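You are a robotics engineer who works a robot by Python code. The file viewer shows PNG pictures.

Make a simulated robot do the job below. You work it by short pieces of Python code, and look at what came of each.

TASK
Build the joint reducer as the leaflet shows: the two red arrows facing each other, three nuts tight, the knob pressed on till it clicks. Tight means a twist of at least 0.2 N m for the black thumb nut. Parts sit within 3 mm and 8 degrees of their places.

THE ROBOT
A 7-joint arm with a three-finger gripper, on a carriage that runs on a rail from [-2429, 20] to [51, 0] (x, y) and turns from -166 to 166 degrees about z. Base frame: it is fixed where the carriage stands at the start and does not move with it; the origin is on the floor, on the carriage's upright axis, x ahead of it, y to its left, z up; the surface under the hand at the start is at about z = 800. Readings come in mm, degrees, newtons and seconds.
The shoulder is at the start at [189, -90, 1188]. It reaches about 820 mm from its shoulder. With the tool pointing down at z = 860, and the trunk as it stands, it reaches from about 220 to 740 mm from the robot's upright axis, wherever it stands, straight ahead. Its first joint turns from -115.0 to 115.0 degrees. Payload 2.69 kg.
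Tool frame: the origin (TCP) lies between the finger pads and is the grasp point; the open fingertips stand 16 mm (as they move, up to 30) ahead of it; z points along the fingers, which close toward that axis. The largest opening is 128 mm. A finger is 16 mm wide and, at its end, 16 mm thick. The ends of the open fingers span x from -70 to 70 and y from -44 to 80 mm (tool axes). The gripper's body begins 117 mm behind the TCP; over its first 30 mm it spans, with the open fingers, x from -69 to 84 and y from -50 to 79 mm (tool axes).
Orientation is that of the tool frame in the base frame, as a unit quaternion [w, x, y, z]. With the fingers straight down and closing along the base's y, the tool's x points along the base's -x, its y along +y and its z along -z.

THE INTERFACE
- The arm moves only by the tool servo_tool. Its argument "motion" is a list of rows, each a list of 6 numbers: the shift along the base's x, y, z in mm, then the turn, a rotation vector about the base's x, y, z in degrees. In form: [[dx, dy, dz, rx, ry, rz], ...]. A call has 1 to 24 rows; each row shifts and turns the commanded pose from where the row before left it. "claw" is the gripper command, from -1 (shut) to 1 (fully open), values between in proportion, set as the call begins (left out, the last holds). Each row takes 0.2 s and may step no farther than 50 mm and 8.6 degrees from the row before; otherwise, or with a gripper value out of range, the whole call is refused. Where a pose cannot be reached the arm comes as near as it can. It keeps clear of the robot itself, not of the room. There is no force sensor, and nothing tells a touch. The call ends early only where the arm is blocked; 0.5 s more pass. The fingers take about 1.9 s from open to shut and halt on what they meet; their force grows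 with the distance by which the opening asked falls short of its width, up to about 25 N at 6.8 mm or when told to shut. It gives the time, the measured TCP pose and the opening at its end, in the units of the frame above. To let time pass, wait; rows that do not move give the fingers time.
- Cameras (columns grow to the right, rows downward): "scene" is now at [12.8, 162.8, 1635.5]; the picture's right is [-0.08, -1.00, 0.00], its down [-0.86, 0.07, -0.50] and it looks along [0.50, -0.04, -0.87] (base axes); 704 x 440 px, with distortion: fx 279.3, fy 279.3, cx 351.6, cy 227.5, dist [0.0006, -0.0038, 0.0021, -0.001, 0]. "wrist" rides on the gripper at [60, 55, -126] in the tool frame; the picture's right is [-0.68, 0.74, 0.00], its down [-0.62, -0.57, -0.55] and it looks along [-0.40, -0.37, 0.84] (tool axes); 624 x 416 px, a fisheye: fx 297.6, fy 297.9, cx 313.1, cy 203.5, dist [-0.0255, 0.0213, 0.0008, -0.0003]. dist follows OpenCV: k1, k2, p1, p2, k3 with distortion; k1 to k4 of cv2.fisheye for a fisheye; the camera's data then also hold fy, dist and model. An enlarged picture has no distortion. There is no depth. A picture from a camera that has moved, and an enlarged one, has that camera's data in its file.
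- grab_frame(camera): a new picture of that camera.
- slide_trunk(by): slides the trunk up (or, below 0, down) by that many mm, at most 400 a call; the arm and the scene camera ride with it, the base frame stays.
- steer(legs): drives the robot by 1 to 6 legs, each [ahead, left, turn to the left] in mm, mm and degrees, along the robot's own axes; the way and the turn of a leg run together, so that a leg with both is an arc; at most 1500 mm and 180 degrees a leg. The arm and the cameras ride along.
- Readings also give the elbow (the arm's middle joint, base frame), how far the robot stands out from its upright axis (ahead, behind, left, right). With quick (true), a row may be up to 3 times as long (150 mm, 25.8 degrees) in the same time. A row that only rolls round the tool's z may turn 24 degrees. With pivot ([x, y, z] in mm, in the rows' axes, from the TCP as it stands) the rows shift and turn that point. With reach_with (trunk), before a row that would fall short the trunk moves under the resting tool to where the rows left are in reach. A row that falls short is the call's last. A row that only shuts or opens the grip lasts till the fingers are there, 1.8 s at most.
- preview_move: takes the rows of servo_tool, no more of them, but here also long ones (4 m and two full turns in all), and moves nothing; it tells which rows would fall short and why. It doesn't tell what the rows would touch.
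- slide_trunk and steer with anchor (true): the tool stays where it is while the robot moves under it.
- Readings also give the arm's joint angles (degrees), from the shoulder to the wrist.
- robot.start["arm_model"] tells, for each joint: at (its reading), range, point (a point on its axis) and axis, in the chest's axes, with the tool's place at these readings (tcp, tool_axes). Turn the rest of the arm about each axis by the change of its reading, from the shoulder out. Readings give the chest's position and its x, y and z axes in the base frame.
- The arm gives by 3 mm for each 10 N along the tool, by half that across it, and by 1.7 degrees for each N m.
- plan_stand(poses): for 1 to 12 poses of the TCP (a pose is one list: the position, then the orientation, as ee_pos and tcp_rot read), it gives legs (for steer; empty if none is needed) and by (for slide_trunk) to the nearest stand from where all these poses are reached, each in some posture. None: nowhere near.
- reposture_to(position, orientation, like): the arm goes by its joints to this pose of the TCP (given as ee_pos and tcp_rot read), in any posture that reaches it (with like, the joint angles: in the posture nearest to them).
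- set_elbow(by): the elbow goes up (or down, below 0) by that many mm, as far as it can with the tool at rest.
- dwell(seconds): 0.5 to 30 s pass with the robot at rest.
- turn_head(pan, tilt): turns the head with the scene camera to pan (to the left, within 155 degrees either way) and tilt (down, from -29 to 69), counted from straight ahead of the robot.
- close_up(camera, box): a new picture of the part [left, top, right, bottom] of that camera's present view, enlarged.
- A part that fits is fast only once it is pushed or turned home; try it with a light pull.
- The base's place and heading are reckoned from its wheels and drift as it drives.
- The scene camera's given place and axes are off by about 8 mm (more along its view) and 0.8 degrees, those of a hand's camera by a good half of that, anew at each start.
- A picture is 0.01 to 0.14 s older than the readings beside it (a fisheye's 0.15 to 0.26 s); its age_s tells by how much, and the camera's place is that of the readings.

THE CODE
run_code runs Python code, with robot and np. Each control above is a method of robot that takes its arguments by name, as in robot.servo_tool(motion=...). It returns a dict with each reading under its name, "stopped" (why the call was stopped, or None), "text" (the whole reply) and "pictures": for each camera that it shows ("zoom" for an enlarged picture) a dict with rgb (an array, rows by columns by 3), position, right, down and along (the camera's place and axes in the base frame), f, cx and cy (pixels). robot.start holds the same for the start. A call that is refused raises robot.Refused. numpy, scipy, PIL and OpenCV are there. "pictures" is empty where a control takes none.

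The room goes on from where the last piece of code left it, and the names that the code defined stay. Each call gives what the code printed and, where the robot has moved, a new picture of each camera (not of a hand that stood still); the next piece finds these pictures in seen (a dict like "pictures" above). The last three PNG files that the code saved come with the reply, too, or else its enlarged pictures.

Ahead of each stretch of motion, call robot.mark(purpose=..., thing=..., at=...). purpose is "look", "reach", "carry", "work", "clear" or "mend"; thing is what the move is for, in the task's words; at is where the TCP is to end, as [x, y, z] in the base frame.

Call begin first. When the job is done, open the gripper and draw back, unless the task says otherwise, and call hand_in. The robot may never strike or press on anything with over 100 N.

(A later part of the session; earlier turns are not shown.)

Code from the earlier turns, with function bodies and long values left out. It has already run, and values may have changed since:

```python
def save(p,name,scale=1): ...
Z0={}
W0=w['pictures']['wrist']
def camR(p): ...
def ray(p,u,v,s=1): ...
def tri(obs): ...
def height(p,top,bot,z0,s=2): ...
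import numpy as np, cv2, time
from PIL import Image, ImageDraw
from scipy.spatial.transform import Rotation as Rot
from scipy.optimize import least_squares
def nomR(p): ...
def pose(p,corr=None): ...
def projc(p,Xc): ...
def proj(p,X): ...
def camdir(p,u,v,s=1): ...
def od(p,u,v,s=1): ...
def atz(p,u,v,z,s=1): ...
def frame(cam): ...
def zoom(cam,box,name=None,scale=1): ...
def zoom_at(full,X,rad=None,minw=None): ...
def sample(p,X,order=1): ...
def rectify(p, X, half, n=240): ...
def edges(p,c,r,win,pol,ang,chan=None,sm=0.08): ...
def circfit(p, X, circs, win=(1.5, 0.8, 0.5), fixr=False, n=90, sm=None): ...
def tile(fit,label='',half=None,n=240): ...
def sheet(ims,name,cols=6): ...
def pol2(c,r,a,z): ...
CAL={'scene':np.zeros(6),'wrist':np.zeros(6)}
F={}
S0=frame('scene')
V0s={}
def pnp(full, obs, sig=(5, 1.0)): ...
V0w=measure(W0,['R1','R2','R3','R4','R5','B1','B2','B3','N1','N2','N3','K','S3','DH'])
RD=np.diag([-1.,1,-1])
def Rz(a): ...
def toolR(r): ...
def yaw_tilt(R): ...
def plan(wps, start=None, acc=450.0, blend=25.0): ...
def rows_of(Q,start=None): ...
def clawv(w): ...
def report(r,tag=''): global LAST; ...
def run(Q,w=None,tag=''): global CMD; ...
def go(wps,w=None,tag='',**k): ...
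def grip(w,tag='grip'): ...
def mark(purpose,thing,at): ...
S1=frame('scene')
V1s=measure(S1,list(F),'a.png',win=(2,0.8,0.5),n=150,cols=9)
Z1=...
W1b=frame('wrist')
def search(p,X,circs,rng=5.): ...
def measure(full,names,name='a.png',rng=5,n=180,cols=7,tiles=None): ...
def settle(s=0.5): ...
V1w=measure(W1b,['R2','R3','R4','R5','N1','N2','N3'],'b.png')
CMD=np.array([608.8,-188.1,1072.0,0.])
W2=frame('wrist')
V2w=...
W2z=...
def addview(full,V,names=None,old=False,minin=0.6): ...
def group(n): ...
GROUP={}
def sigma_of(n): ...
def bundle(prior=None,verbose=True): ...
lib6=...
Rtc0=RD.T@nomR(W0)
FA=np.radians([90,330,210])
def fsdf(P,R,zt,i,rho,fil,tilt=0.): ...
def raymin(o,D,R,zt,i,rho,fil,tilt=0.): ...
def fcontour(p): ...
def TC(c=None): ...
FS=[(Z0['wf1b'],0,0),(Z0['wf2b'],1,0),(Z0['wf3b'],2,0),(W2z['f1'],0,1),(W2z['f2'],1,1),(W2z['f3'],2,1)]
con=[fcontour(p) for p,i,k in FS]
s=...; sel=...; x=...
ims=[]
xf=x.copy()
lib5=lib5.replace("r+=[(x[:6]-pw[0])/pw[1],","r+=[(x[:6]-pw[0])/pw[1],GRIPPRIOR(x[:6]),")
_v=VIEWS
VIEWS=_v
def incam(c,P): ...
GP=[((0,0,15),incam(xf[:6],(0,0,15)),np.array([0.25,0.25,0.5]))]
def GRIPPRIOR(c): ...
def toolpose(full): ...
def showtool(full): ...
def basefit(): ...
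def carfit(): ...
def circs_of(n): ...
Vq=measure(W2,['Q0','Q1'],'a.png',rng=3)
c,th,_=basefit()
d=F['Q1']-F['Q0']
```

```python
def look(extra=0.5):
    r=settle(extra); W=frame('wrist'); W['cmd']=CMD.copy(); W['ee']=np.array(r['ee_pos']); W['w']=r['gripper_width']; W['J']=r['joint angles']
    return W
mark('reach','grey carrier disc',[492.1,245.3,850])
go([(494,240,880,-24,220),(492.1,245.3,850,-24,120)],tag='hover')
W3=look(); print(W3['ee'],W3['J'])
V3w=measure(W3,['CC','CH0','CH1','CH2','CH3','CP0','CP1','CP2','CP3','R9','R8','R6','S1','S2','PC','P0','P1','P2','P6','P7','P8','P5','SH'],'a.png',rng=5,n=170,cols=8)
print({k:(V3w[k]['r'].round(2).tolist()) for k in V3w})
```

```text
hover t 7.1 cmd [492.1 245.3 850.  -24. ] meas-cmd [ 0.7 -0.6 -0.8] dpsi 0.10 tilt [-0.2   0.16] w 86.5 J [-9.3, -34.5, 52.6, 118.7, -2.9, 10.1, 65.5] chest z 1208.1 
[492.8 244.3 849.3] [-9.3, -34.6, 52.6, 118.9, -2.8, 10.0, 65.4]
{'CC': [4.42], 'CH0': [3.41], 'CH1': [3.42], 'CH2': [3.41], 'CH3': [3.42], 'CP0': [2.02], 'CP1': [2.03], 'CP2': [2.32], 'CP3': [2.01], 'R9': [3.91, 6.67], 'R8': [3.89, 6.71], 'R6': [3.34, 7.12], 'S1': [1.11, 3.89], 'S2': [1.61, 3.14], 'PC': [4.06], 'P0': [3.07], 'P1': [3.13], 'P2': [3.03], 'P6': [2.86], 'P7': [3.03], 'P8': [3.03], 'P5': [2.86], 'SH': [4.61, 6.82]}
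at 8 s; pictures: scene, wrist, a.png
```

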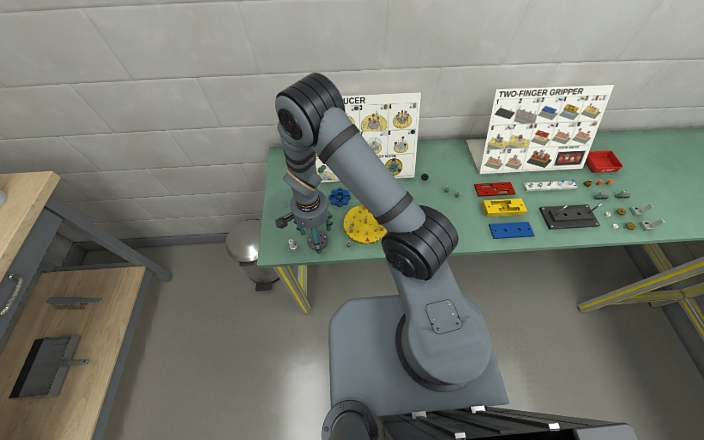

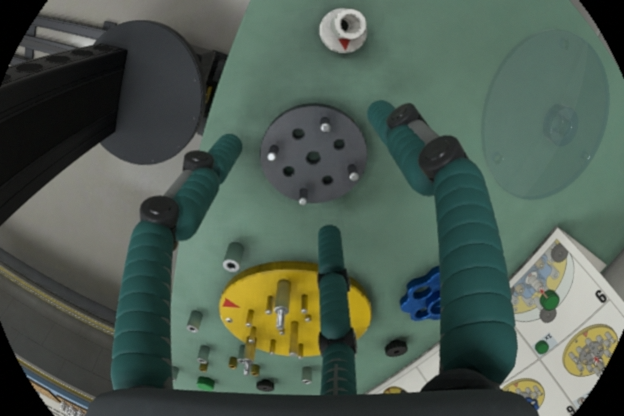

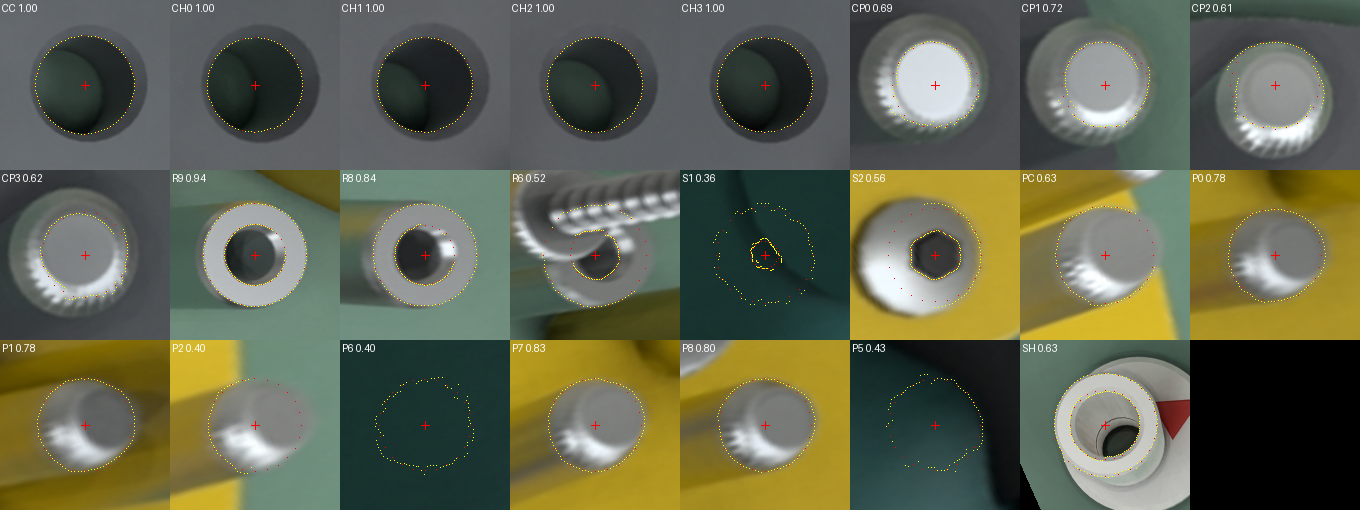

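```python
V3w['SH']=circfit(V3w['SH']['p'],V3w['SH']['c'],[(4.6,1)],win=(0.4,0.3))
addview(W3,V3w,['CC','CH0','CH1','CH2','CH3','R9','R8','P0','P7','P8','P1','PC','SH'])
bundle(); showtool(W2); showtool(W3); print(basefit(),carfit(),F['CC'])
def draw_circles(p,cs,name=None,scale=2):
    im=Image.fromarray(p['rgb']).resize((p['rgb'].shape[1]*scale,p['rgb'].shape[0]*scale),Image.LANCZOS); d=ImageDraw.Draw(im)
    for c,r,*col in cs:
        a=np.linspace(0,2*np.pi,int(max(24,r*5)),endpoint=False); uv=(proj(p,np.c_[c[0]+r*np.cos(a),c[1]+r*np.sin(a),np.full(len(a),c[2])])+0.5)*scale-0.5
        for u,v in uv: d.ellipse((u-1,v-1,u+1,v+1),fill=col[0] if col else (255,0,0))
    if name: im.save(name)
    return im
def wz(W,box):
    p=zoom(W['cam'],box)
    if 'pose' in W: p['pose']=W['pose']
    return p
W3z={'car':wz(W3,[250,90,380,220]),'shaft':wz(W3,[300,0,385,75]),'cover':wz(W3,[475,20,620,205])}
c=F['CC']
draw_circles(W3z['car'],[((c[0],c[1],c[2]+1),34),((c[0],c[1],c[2]-7),34,(0,255,255))],'a.png')
save(W3z['shaft'],'b.png',1)
S3=frame('scene'); S3z=wz(S3,[285,215,345,262]); save(S3z,'c.png',2)
```

```text
scene [-0.03 -0.16  0.   -0.    0.   -0.  ] rms 0.09 {}
scene [-0.05  0.14  0.05  0.   -0.    0.  ] rms 0.10 {}
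wrist [ 0.03  0.18  0.4   0.07 -0.04 -0.07] rms 0.08 {}
wrist [-0.46  0.03 -0.12  0.02  0.08 -0.  ] rms 0.10 {}
wrist [ 0.79  0.09  0.04 -0.16 -0.02  0.1 ] rms 0.06 {}
wrist [-0.29 -0.29 -0.4   0.06 -0.02 -0.02] rms 0.04 {}
wrist [ 0.42  5.49 -3.61 -0.08 -0.03 -0.03] sd [0.39 0.32 0.48 0.07 0.1  0.09]
scene [  2.39   4.22 -21.03   0.17  -0.24  -0.33] sd [1.41 1.17 1.31 0.06 0.08 0.1 ] old [0.   0.39]
{'B': 811.54, 'CH': 805.04, 'CP': 815.54, 'DH': 817.17, 'K': 812.82, 'N': 812.38, 'P': 827.07, 'PC': 847.07, 'Q': 815.41, 'R': 819.69, 'S': 810.37, 'SH': 845.89}
tool by vision [529.73  69.68 973.39] psi -9.83 tilt [ 0.25 -0.28] | minus cmd [-0.27 -0.32 -1.61] 0.17
tool by vision [492.08 246.47 848.3 ] psi -23.78 tilt [-0.01  0.02] | minus cmd [-0.02  1.17 -1.7 ] 0.22
(array([546.91,  76.1 ]), np.float64(179.66666154849977), np.float64(46.127333112282685)) (array([493.12, 245.44]), array([233.6 , 233.52, 233.62, 233.5 ]), array([19.01, 19.03, 19.  , 19.02])) [493.08 245.44 805.04]
at 8 s; pictures: a.png, b.png, c.png
```

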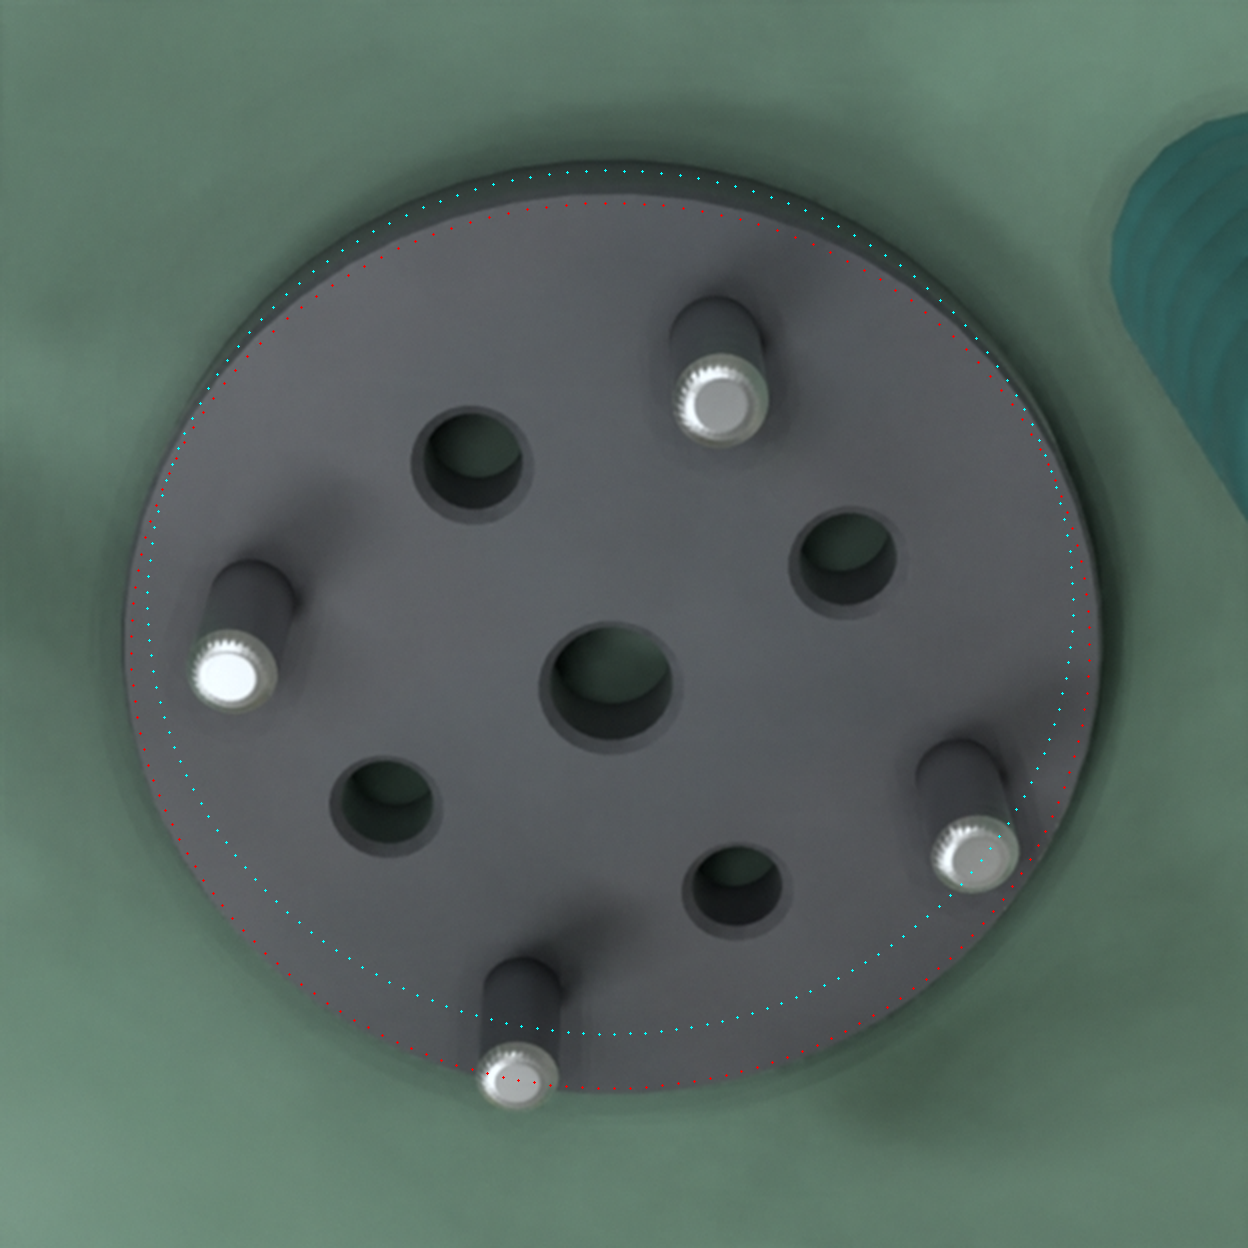

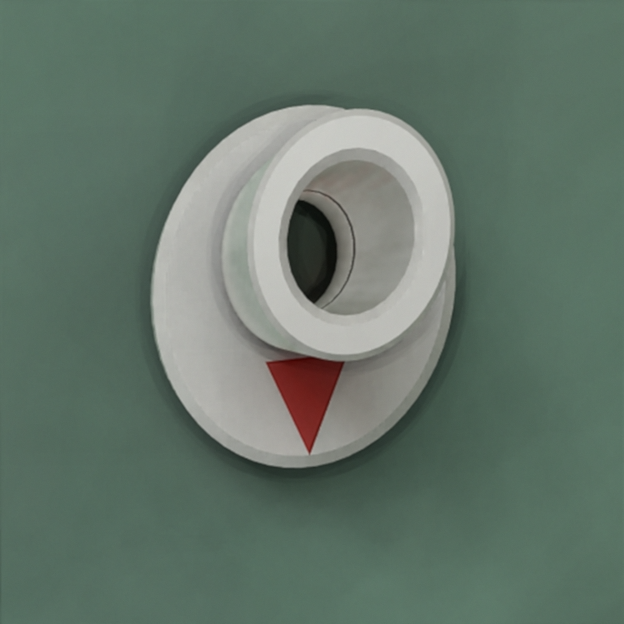

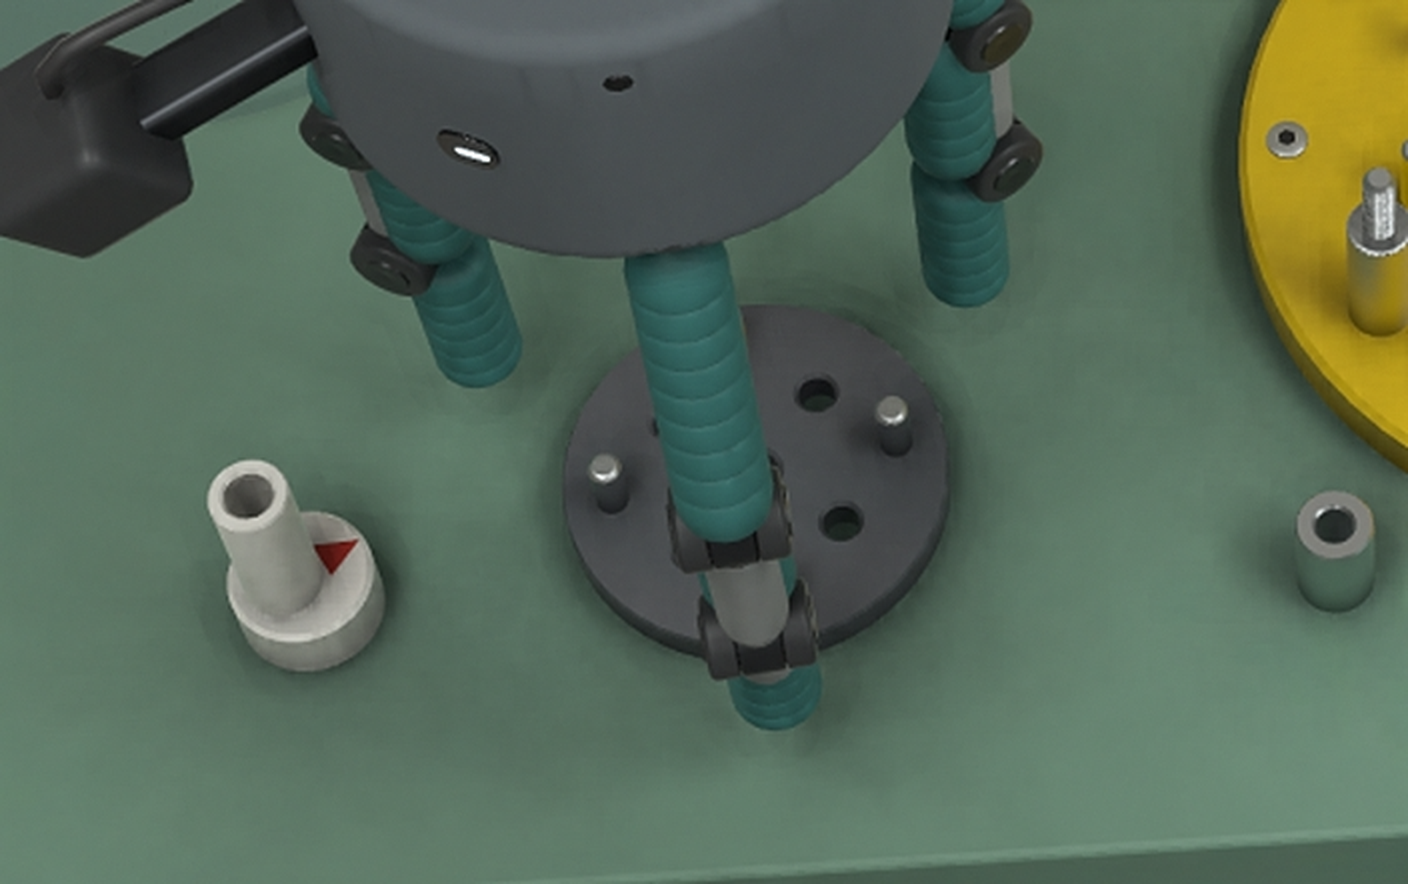

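```python
def tipz(w):
    R=w/2+8; return 30-(74.5-np.sqrt(74.5**2-(R-28.5)**2))
mark('reach','grey carrier disc',[493.1,244.4,830.2])
go([(493.1,244.4,830.2,-24,50)],tag='down')
grip(60)
W4=look()
V4w=measure(W4,['CC','CH0','CH1','CH2','CH3','R9','R8','PC','P0','P1','P7','P8'],'a.png',rng=4,n=170,cols=8)
W4['pose'],q,e=pnp(W4,[(F[k],V4w[k]['d']) for k in ['R9','R8','PC','P0','P1','P7','P8']],sig=(0.6,0.08));print(q,e); showtool(W4)
for k in ['CC','CH0','CH1','CH2','CH3']:
    o,R=W4['pose']; d=R@V4w[k]['d']; print(k,o+d*(F[k][2]-o[2])/d[2]-F[k])
W4z=wz(W4,[215,90,415,280]); save(W4z,'b.png',2)
```

```text
down t 8.6 cmd [493.1 244.4 830.2 -24. ] meas-cmd [-0.2 -0.6 -1.8] dpsi 0.10 tilt [-0.09  0.14] w 86.5 J [-9.2, -34.4, 56.6, 117.4, -2.2, 7.1, 66.1] chest z 1208.1 
grip t 10.0 cmd [493.1 244.4 830.2 -24. ] meas-cmd [-1.1 -0.1 -1.6] dpsi 0.21 tilt [0. 0.] w 68.6 J [-9.0, -34.5, 56.5, 117.7, -1.9, 6.8, 65.9] chest z 1208.1 
[ 0.24  0.96 -0.3   0.04  0.09  0.05] [0.03 0.08 1.71 0.04 0.16 0.11 0.08]
tool by vision [492.57 243.84 827.76] psi -23.82 tilt [ 0.01 -0.11] | minus cmd [-0.53 -0.56 -2.44] 0.18
CC [-0.6  -1.91  0.  ]
CH0 [-0.55 -1.9   0.  ]
CH1 [-0.64 -1.82  0.  ]
CH2 [-0.75 -1.9   0.  ]
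CH3 [-0.86 -1.73  0.  ]
at 11 s; pictures: scene, wrist, a.png, b.png
```

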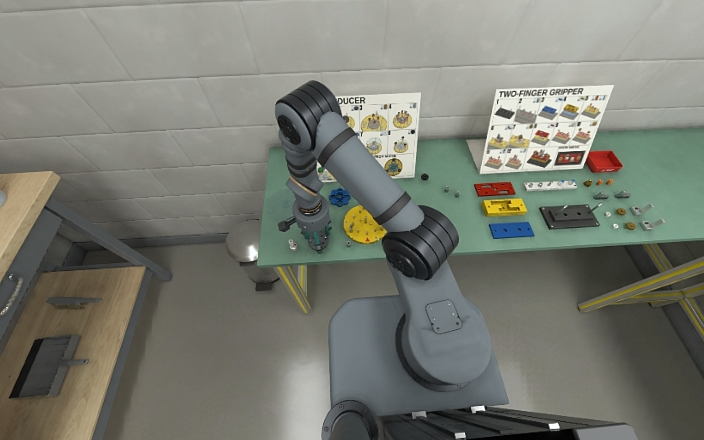

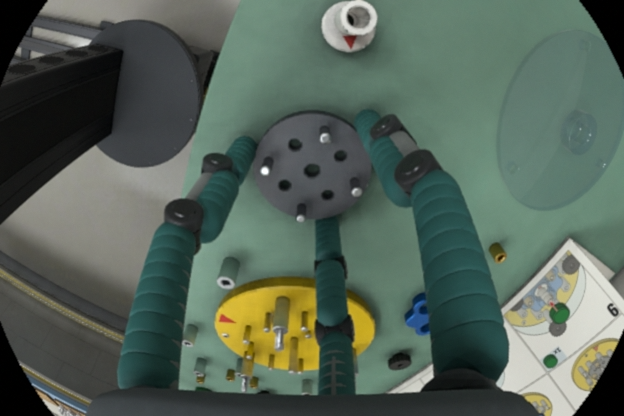

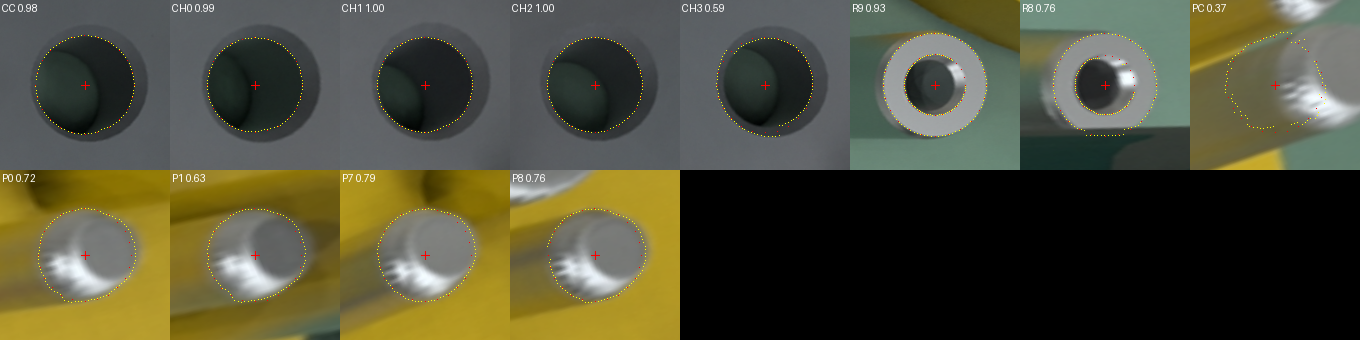

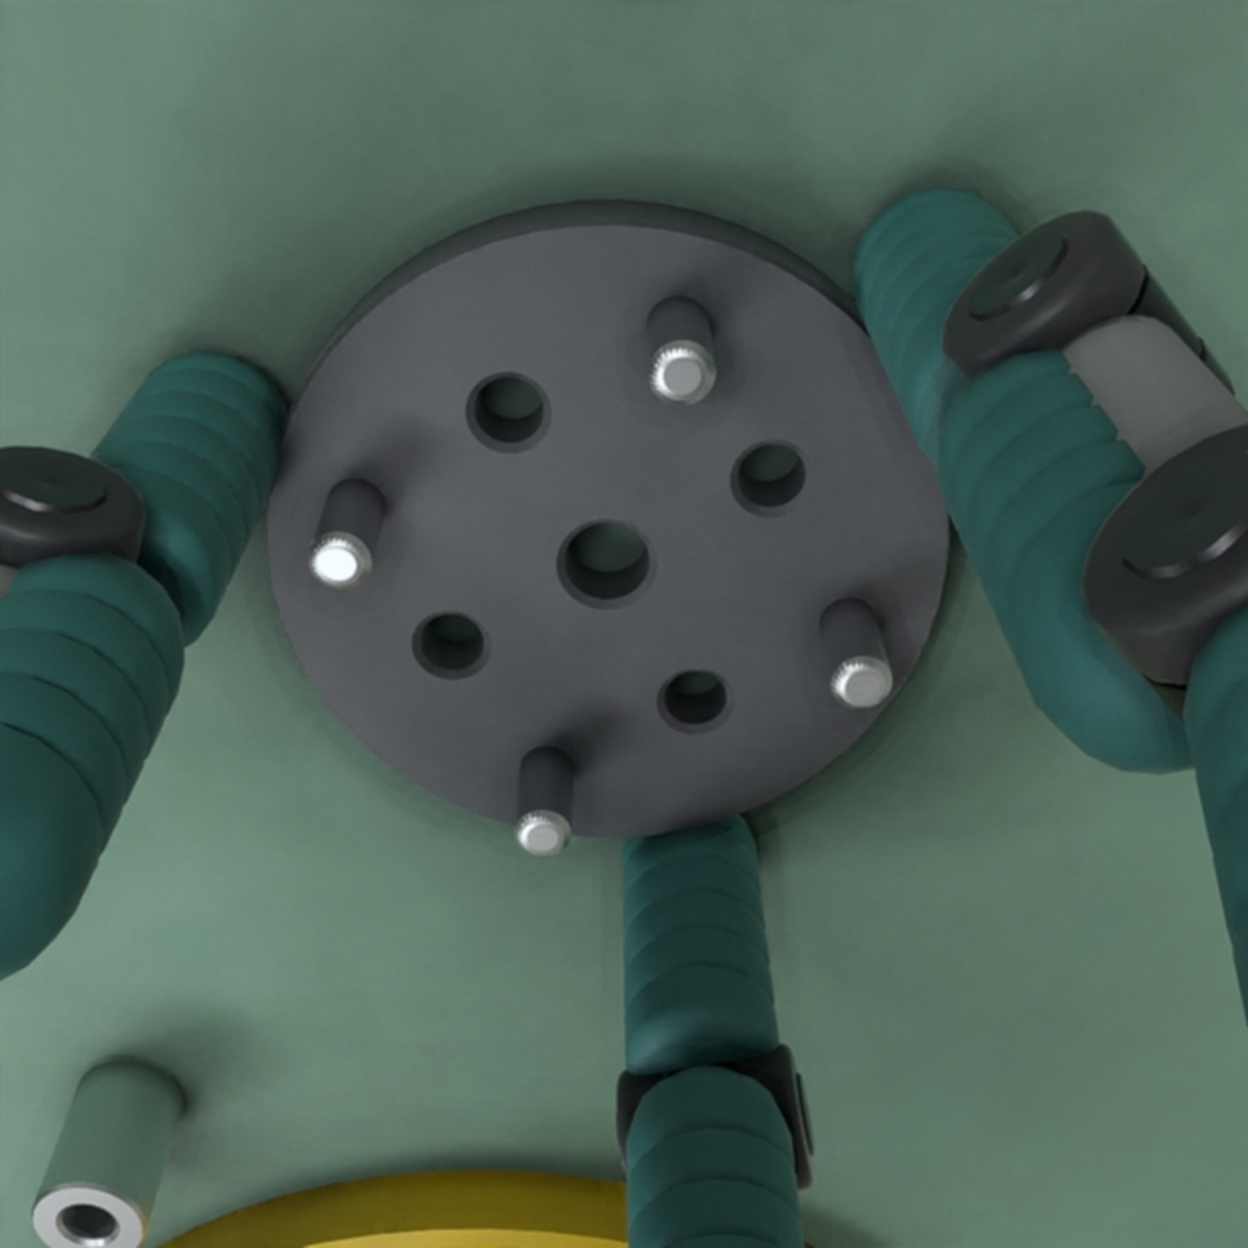

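```python
c,th,_=basefit(); print(c,th)
psi=-24+(th+67.5-233.55)
mark('carry','grey carrier disc',[c[0],c[1],840])
go([(493.1,244.4,897,-24,150,30),(c[0],c[1],897,psi,200,12),(c[0],c[1],884,psi,60)],tag='over')
W5=look()
def measure_held(full,items,name=None,rng=3,tiles=None):
    # items: {name:(point in tool frame,circs)}
    t,R=toolpose(full); V={}; ims=[] if tiles is None else tiles
    for k,(Pt,cs) in items.items():
        X=t+R@Pt; p=zoom_at(full,X,rad=max(c[0] for c in cs)*1.3+rng+1)
        f=circfit(p,search(p,X,cs,rng),cs,win=(0.7,0.5,0.4)); V[k]=f; ims.append(tile(f,k,n=170))
    if name: sheet(ims,name,8)
    return V
def intool(d,z):
    o,R=TC(); v=R@d; return o+v*(z-o[2])/v[2]
zc=toolpose(W4)[0][2]-F['CC'][2]
HC={k:(intool(V4w[k]['d'],zc),circs_of(k)) for k in ['CC','CH0','CH1','CH2','CH3']}
T=[]; H5=measure_held(W5,HC,tiles=T)
V5w=measure(W5,['R9','R8','R6','R5','R4','R7','B1','B2','B3','S1','S2','S3','P0','P1','P2','P3','P4','P5','P6','P7','P8'],'a.png',rng=4,n=170,cols=8,tiles=T)
for k in H5: print(k,HC[k][0],intool(H5[k]['d'],zc))
```

```text
[546.91  76.1 ] 179.66666154849977
over t 13.2 cmd [546.91  76.1  884.   -10.38] meas-cmd [0.49 0.9  0.3 ] dpsi 0.17 tilt [-0.01 -0.11] w 68.6 J [10.2, -30.3, 44.8, 125.0, -3.6, 11.7, 28.0] chest z 1208.1 
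CC [-0.   -0.34 22.72] [ 0.2  -0.28 22.72]
CH0 [  4.05 -18.86  22.72] [  4.26 -18.76  22.72]
CH1 [-18.53  -4.42  22.72] [-18.31  -4.35  22.72]
CH2 [-4.03 18.18 22.72] [-3.73 18.18 22.72]
CH3 [18.81  3.9  22.72] [18.77  3.92 22.72]
at 14 s; pictures: scene, wrist, a.png
```

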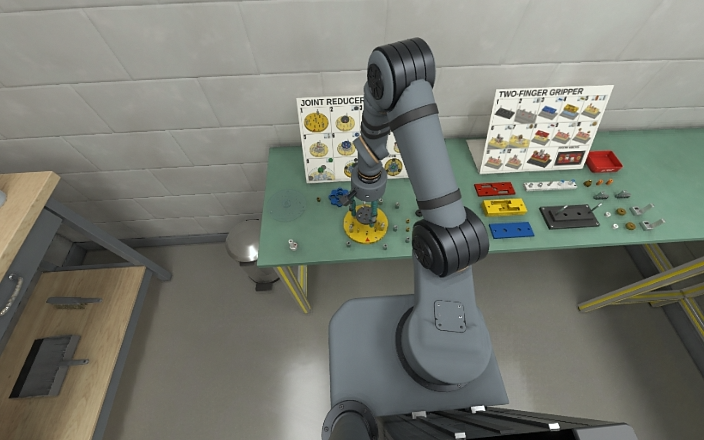

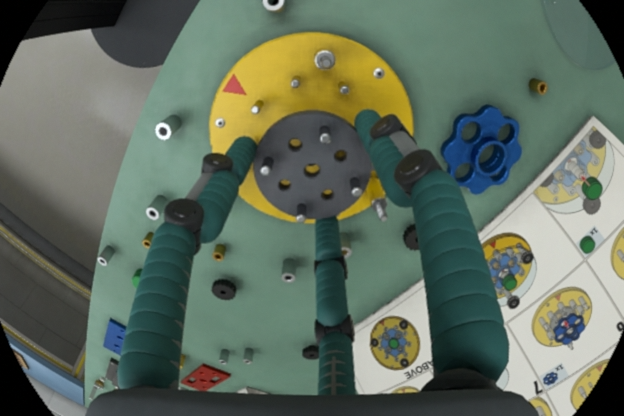

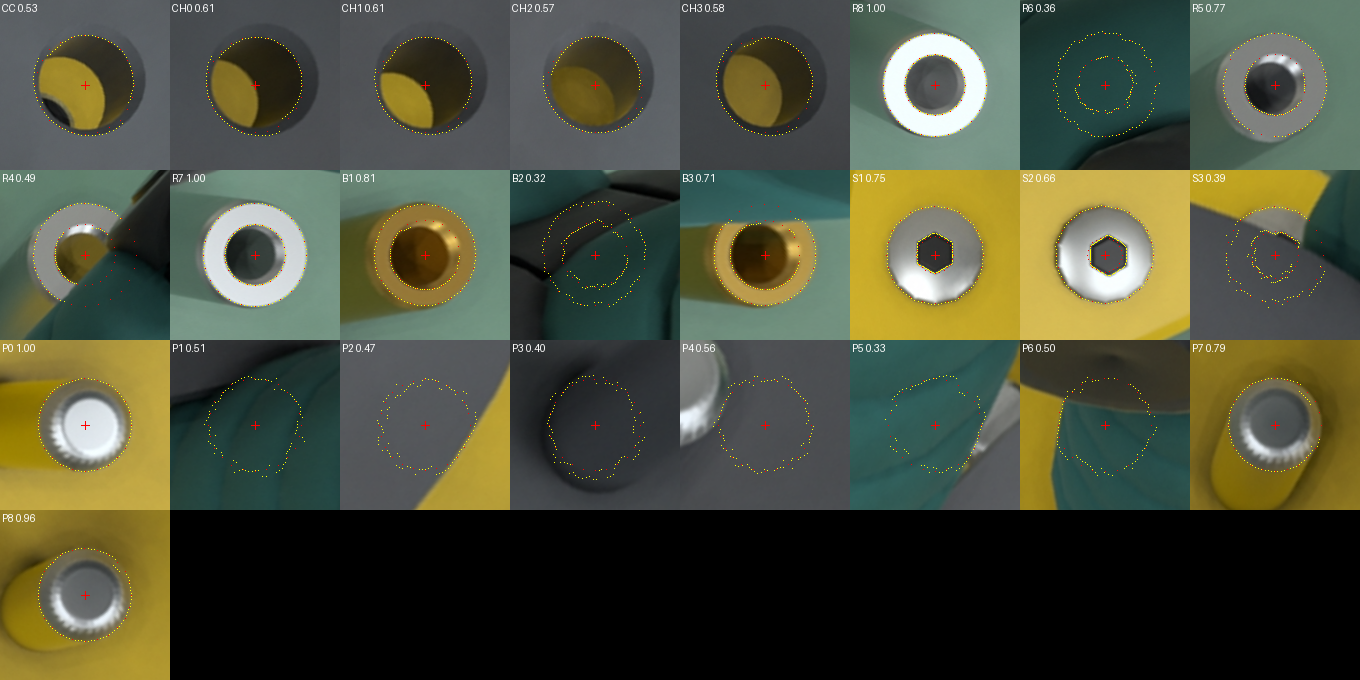

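```python
V5w.update(measure(W5,['B4','R1','R2','R3','N1'],'a.png',rng=4))
addview(W5,V5w,['R8','R5','R7','B1','B3','S1','S2','P0','P7','P8','B4','R1','R2','R3'])
bundle(); t,ps,R=showtool(W5); c,th,_=basefit(); print(c,th,F['PC'])
print('bore bottom',t+R@np.array([0,-0.34,29.5]))
for k in ['CH0','CH2']: print(k,t+R@(HC[k][0]+[0,0,7]))
print(F['Q0'],F['Q1'])
```

```text
scene [-0.02 -0.16  0.   -0.    0.   -0.  ] rms 0.09 {}
scene [-0.06  0.14  0.05  0.   -0.    0.  ] rms 0.10 {}
wrist [ 0.01  0.18  0.51  0.08 -0.04 -0.05] rms 0.08 {}
wrist [-0.48  0.06 -0.04  0.02  0.08  0.01] rms 0.11 {}
wrist [ 0.76 -0.01  0.3  -0.18 -0.03  0.11] rms 0.06 {}
wrist [-0.29 -0.49 -0.09  0.03 -0.03 -0.02] rms 0.05 {}
wrist [ 0.07  0.28 -0.76  0.05  0.03 -0.05] rms 0.04 {}
wrist [ 0.53  5.62 -3.59 -0.04 -0.07 -0.02] sd [0.35 0.3  0.48 0.06 0.09 0.09]
scene [  2.56   3.66 -20.6    0.15  -0.25  -0.32] sd [1.38 1.11 1.3  0.06 0.08 0.09] old [-0.01  0.4 ]
{'B': 812.13, 'CH': 805.5, 'CP': 815.95, 'DH': 817.61, 'K': 812.86, 'N': 812.88, 'P': 827.56, 'PC': 847.52, 'Q': 815.93, 'R': 820.21, 'S': 810.93, 'SH': 846.24}
tool by vision [547.52  76.75 883.87] psi -10.18 tilt [ 0.   -0.15] | minus cmd [ 0.61  0.65 -0.13] 0.20
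[546.78  75.99] 179.65326683600904 [546.74  75.98 847.52]
bore bottom [547.53  76.42 854.37]
CH0 [540.28  58.91 854.13]
CH2 [554.78  93.93 854.17]
[553.8   93.69 815.93] [539.09  58.66 815.93]
at 14 s; pictures: a.png
```

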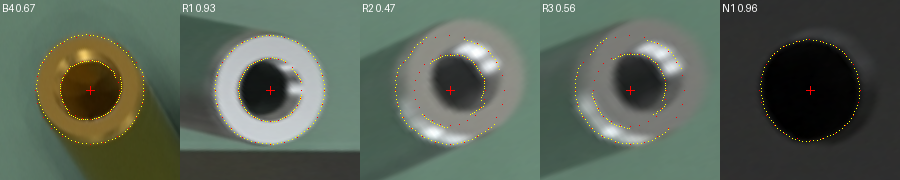

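```python
def visible(full,X,w,held=(),margin=1.5,rad=4):
    # rough test that the gripper or the held thing does not hide X
    t,R=toolpose(full); o,_=TC(); Xt=(X-t)@R; d=Xt-o; P=o+np.linspace(0.1,0.995,220)[:,None]*d; s=np.linspace(0.1,0.995,220)*rad+margin
    Rf=w/2+8; zt=tipz(w)
    for a in FA:
        e=np.array([np.cos(a),np.sin(a),0]); z=np.array([0,0,1.])
        for A,B,r in ((e*Rf+z*(zt-5),e*Rf+z*(zt-30),8),(e*(Rf+4)+z*(zt-27),e*(Rf+4)+z*(zt-36),11),(e*(Rf+2)+z*(zt-36),e*(Rf+2)+z*(zt-66),10),(e*(Rf+5)+z*(zt-64),e*(Rf+5)+z*(zt-72),12),(e*Rf+z*(zt-68),e*28.5+z*(30-68-74.5),10)):
            u=np.clip((P-A)@(B-A)/((B-A)@(B-A)),0,1); 
            if (np.linalg.norm(P-A-u[:,None]*(B-A),axis=1)<r+s).any(): return False
    for r,z0,z1 in held:
        if ((np.hypot(P[:,0],P[:,1])<r+s)&(P[:,2]>z0)&(P[:,2]<z1)).any(): return False
    u,v=proj(full,X)[0]
    return 10<v<375 and 10<u<614 and np.hypot(u-313,v-204)<325
def locate(W,names,held=(),name='a.png',rng=3,tiles=None,maxn=10,maxang=58,sig=(0.6,0.08),minin=0.6):
    o,_=pose(W); ang=lambda k:np.degrees(np.arctan2(np.hypot(*(F[k]-o)[:2]),(o-F[k])[2]))
    ns=[k for k in names if ang(k)<maxang and visible(W,F[k],W['w'],held,rad=max(c[0] for c in circs_of(k)))]
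    ns=sorted(ns,key=ang)[:maxn]
    V=measure(W,ns,name,rng=rng,n=130,cols=10,tiles=tiles); ns=[k for k in V if V[k]['inl']>=minin]
    for it in range(3):
        W['pose'],q,e=pnp(W,[(F[k],V[k]['d']) for k in ns],sig=sig)
        if e.max()<0.35 or len(ns)<=3: break
        ns.pop(int(e.argmax()))
    W['V']=V; W['used']=ns; print('pnp',q,dict(zip(ns,e.round(2).tolist())))
    return showtool(W)
ONT=['R%d'%i for i in range(1,10)]+['B1','B2','B3','B4']; BASEF=['S1','S2','S3','PC']+['P%d'%i for i in range(9)]
go([(CMD[0]-0.75,CMD[1]-0.45,879,CMD[3]-0.3,30)],tag='near')
W6=look(); print(W6['ee'],W6['J'])
t,ps,R=locate(W6,ONT+BASEF,held=[(34.5,21,30),(30,9,21)]); print('bore bottom - pin',t+R@np.array([0,-0.34,29.5])-F['PC'])
```

```text
near t 14.4 cmd [546.16  75.65 879.   -10.68] meas-cmd [ 0.54 -0.65  0.7 ] dpsi 0.01 tilt [-0.11  0.01] w 68.6 J [10.3, -30.3, 45.5, 125.2, -3.4, 10.7, 28.7] chest z 1208.1 
[546.4  75.2 879.6] [10.3, -30.3, 45.5, 125.2, -3.4, 10.7, 28.8]
pnp [-0.15 -1.56  1.14  0.01  0.07 -0.03] {'P8': 0.06, 'P7': 0.05, 'S1': 0.07, 'P0': 0.06, 'S2': 0.08, 'R8': 0.02, 'B4': 0.07, 'R7': 0.03, 'R5': 0.07}
tool by vision [546.31  75.78 879.61] psi -10.72 tilt [-0.03 -0.16] | minus cmd [0.15 0.12 0.61] -0.04
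bore bottom - pin [-0.41 -0.55  2.59]
at 15 s; pictures: scene, wrist, a.png
```

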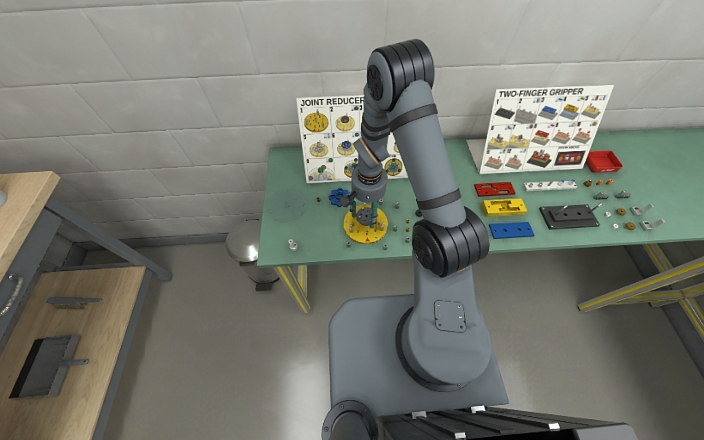

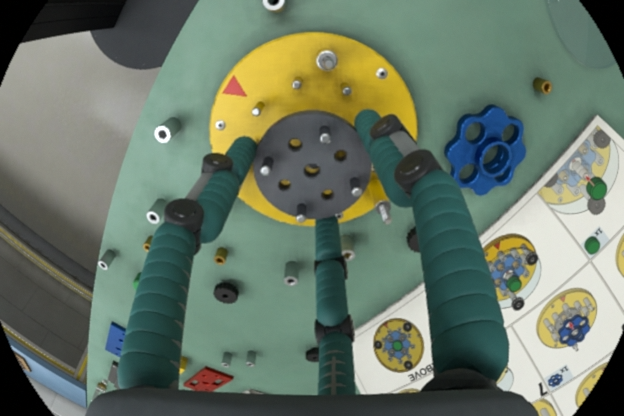

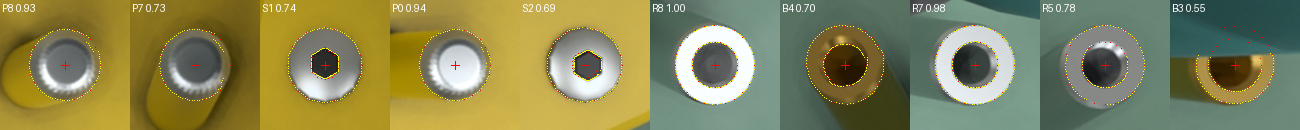

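```python
go([(CMD[0]+0.35,CMD[1]+0.45,877.5,CMD[3]+0.15,20,0.5),(CMD[0]+0.35,CMD[1]+0.45,870,CMD[3]+0.15,20)],tag='enter')
W=look(); T=[]; H=measure_held(W,{k:HC[k] for k in ['CH0','CH2']},tiles=T)
t,ps,R=locate(W,ONT+BASEF,held=[(34.5,21,30),(30,9,21)],tiles=T); print('bore bottom - pin',t+R@np.array([0,-0.34,29.5])-F['PC'])
for k in H: print(k,HC[k][0],intool(H[k]['d'],zc))
ok=abs(t[2]-CMD[2])<1.6 and all(np.linalg.norm(intool(H[k]['d'],zc)-HC[k][0])<0.7 for k in H); print(ok)
if ok:
    go([(CMD[0],CMD[1],848.5,CMD[3],35)],tag='slide')
    W=look(); t,ps,R=locate(W,ONT+BASEF,held=[(34.5,21,30),(30,9,21)],name='b.png')
    print('bore - pin',t+R@np.array([0,-0.34,29.5])-F['PC'],t+R@(HC['CH0'][0]+[0,0,7])-F['Q1'],t+R@(HC['CH2'][0]+[0,0,7])-F['Q0'])
```

```text
enter t 15.8 cmd [546.51  76.1  870.   -10.53] meas-cmd [ 0.39 -1.6   1.3 ] dpsi -0.14 tilt [-0.11  0.01] w 68.6 J [10.2, -30.3, 47.3, 124.7, -3.1, 9.2, 29.2] chest z 1208.1 
pnp [ 0.28  0.8  -1.01  0.03  0.07 -0.04] {'S1': 0.01, 'P0': 0.05, 'S2': 0.07, 'R8': 0.02, 'B4': 0.02, 'R7': 0.09, 'R5': 0.03, 'B3': 0.06}
tool by vision [546.45  76.1  870.98] psi -10.71 tilt [ 0.04 -0.15] | minus cmd [-0.06 -0.01  0.98] -0.17
bore bottom - pin [-0.27 -0.2  -6.04]
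CH0 [  4.05 -18.86  22.72] [  4.26 -18.76  22.72]
CH2 [-4.03 18.18 22.72] [-3.74 18.15 22.72]
True
slide t 17.5 cmd [546.51  76.1  848.5  -10.53] meas-cmd [ 0.09 -0.7  -0.2 ] dpsi -0.14 tilt [-0.11  0.01] w 68.6 J [10.1, -30.1, 51.9, 123.2, -2.7, 5.6, 30.6] chest z 1208.1 
pnp [-0.29  1.49 -0.06  0.01  0.04  0.  ] {'P8': 0.07, 'P7': 0.07, 'S1': 0.06, 'P0': 0.06, 'S2': 0.07, 'P2': 0.03, 'P4': 0.05, 'R8': 0.05, 'P3': 0.01}
tool by vision [546.99  76.33 848.17] psi -10.72 tilt [-0.03 -0.12] | minus cmd [ 0.48  0.23 -0.33] -0.19
bore - pin [  0.25   0.01 -28.85] [ 0.48 -0.12  2.52] [ 0.59 -0.26  2.53]
at 18 s; pictures: scene, wrist, a.png, b.png
```

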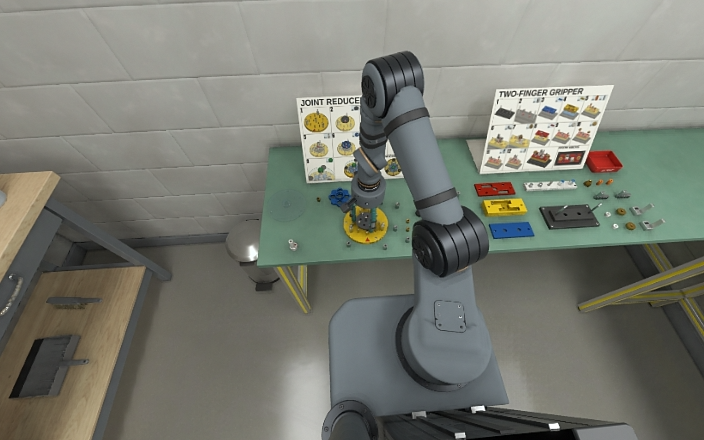

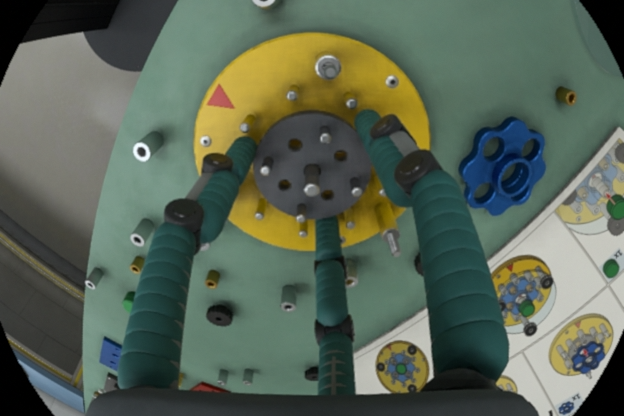

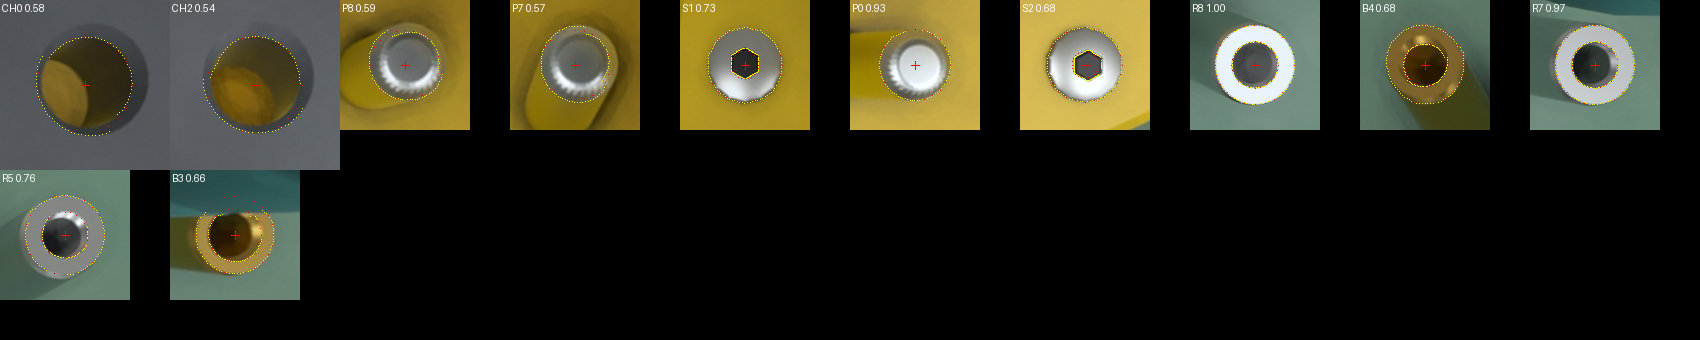

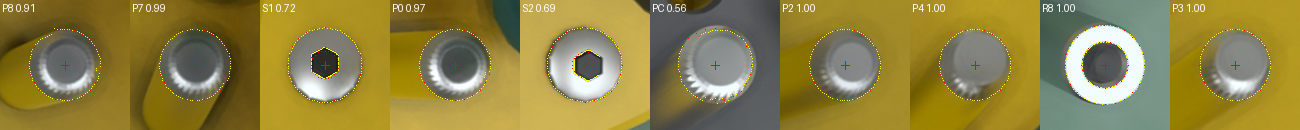

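```python
go([(CMD[0]-0.3,CMD[1],838.6,CMD[3],25)],tag='seat')
W=look(); T=[]; H=measure_held(W,HC,tiles=T)
t,ps,R=locate(W,ONT+BASEF,held=[(34.5,21,30),(30,9,21)],tiles=T)
for k in H: print(k,HC[k][0],intool(H[k]['d'],zc))
print('carrier bore edge z',t[2]-zc)
p=wz(W,[215,90,415,280]); save(p,'b.png',2)
S=frame('scene'); p=wz(S,[338,200,398,245]); save(p,'c.png',2)
```

```text
seat t 18.7 cmd [546.21  76.1  838.6  -10.53] meas-cmd [-0.81 -0.    2.1 ] dpsi -0.14 tilt [0. 0.] w 68.6 J [10.1, -30.1, 53.6, 122.4, -2.1, 4.7, 30.3] chest z 1207.6 
pnp [0.59 1.8  0.11 0.02 0.04 0.01] {'P8': 0.03, 'P7': 0.03, 'S1': 0.06, 'P0': 0.04, 'S2': 0.17, 'PC': 0.15, 'P2': 0.04, 'P4': 0.02, 'R8': 0.09, 'P3': 0.03}
tool by vision [546.71  76.15 840.82] psi -10.67 tilt [ 0.05 -0.2 ] | minus cmd [0.49 0.05 2.22] -0.14
CC [-0.   -0.34 22.72] [-0.38 -0.64 22.72]
CH0 [  4.05 -18.86  22.72] [  4.3  -18.94  22.72]
CH1 [-18.53  -4.42  22.72] [-18.54  -4.42  22.72]
CH2 [-4.03 18.18 22.72] [-3.75 18.11 22.72]
CH3 [18.81  3.9  22.72] [18.32  4.1  22.72]
carrier bore edge z 818.1046870921741
at 19 s; pictures: scene, wrist, a.png, b.png, c.png
```

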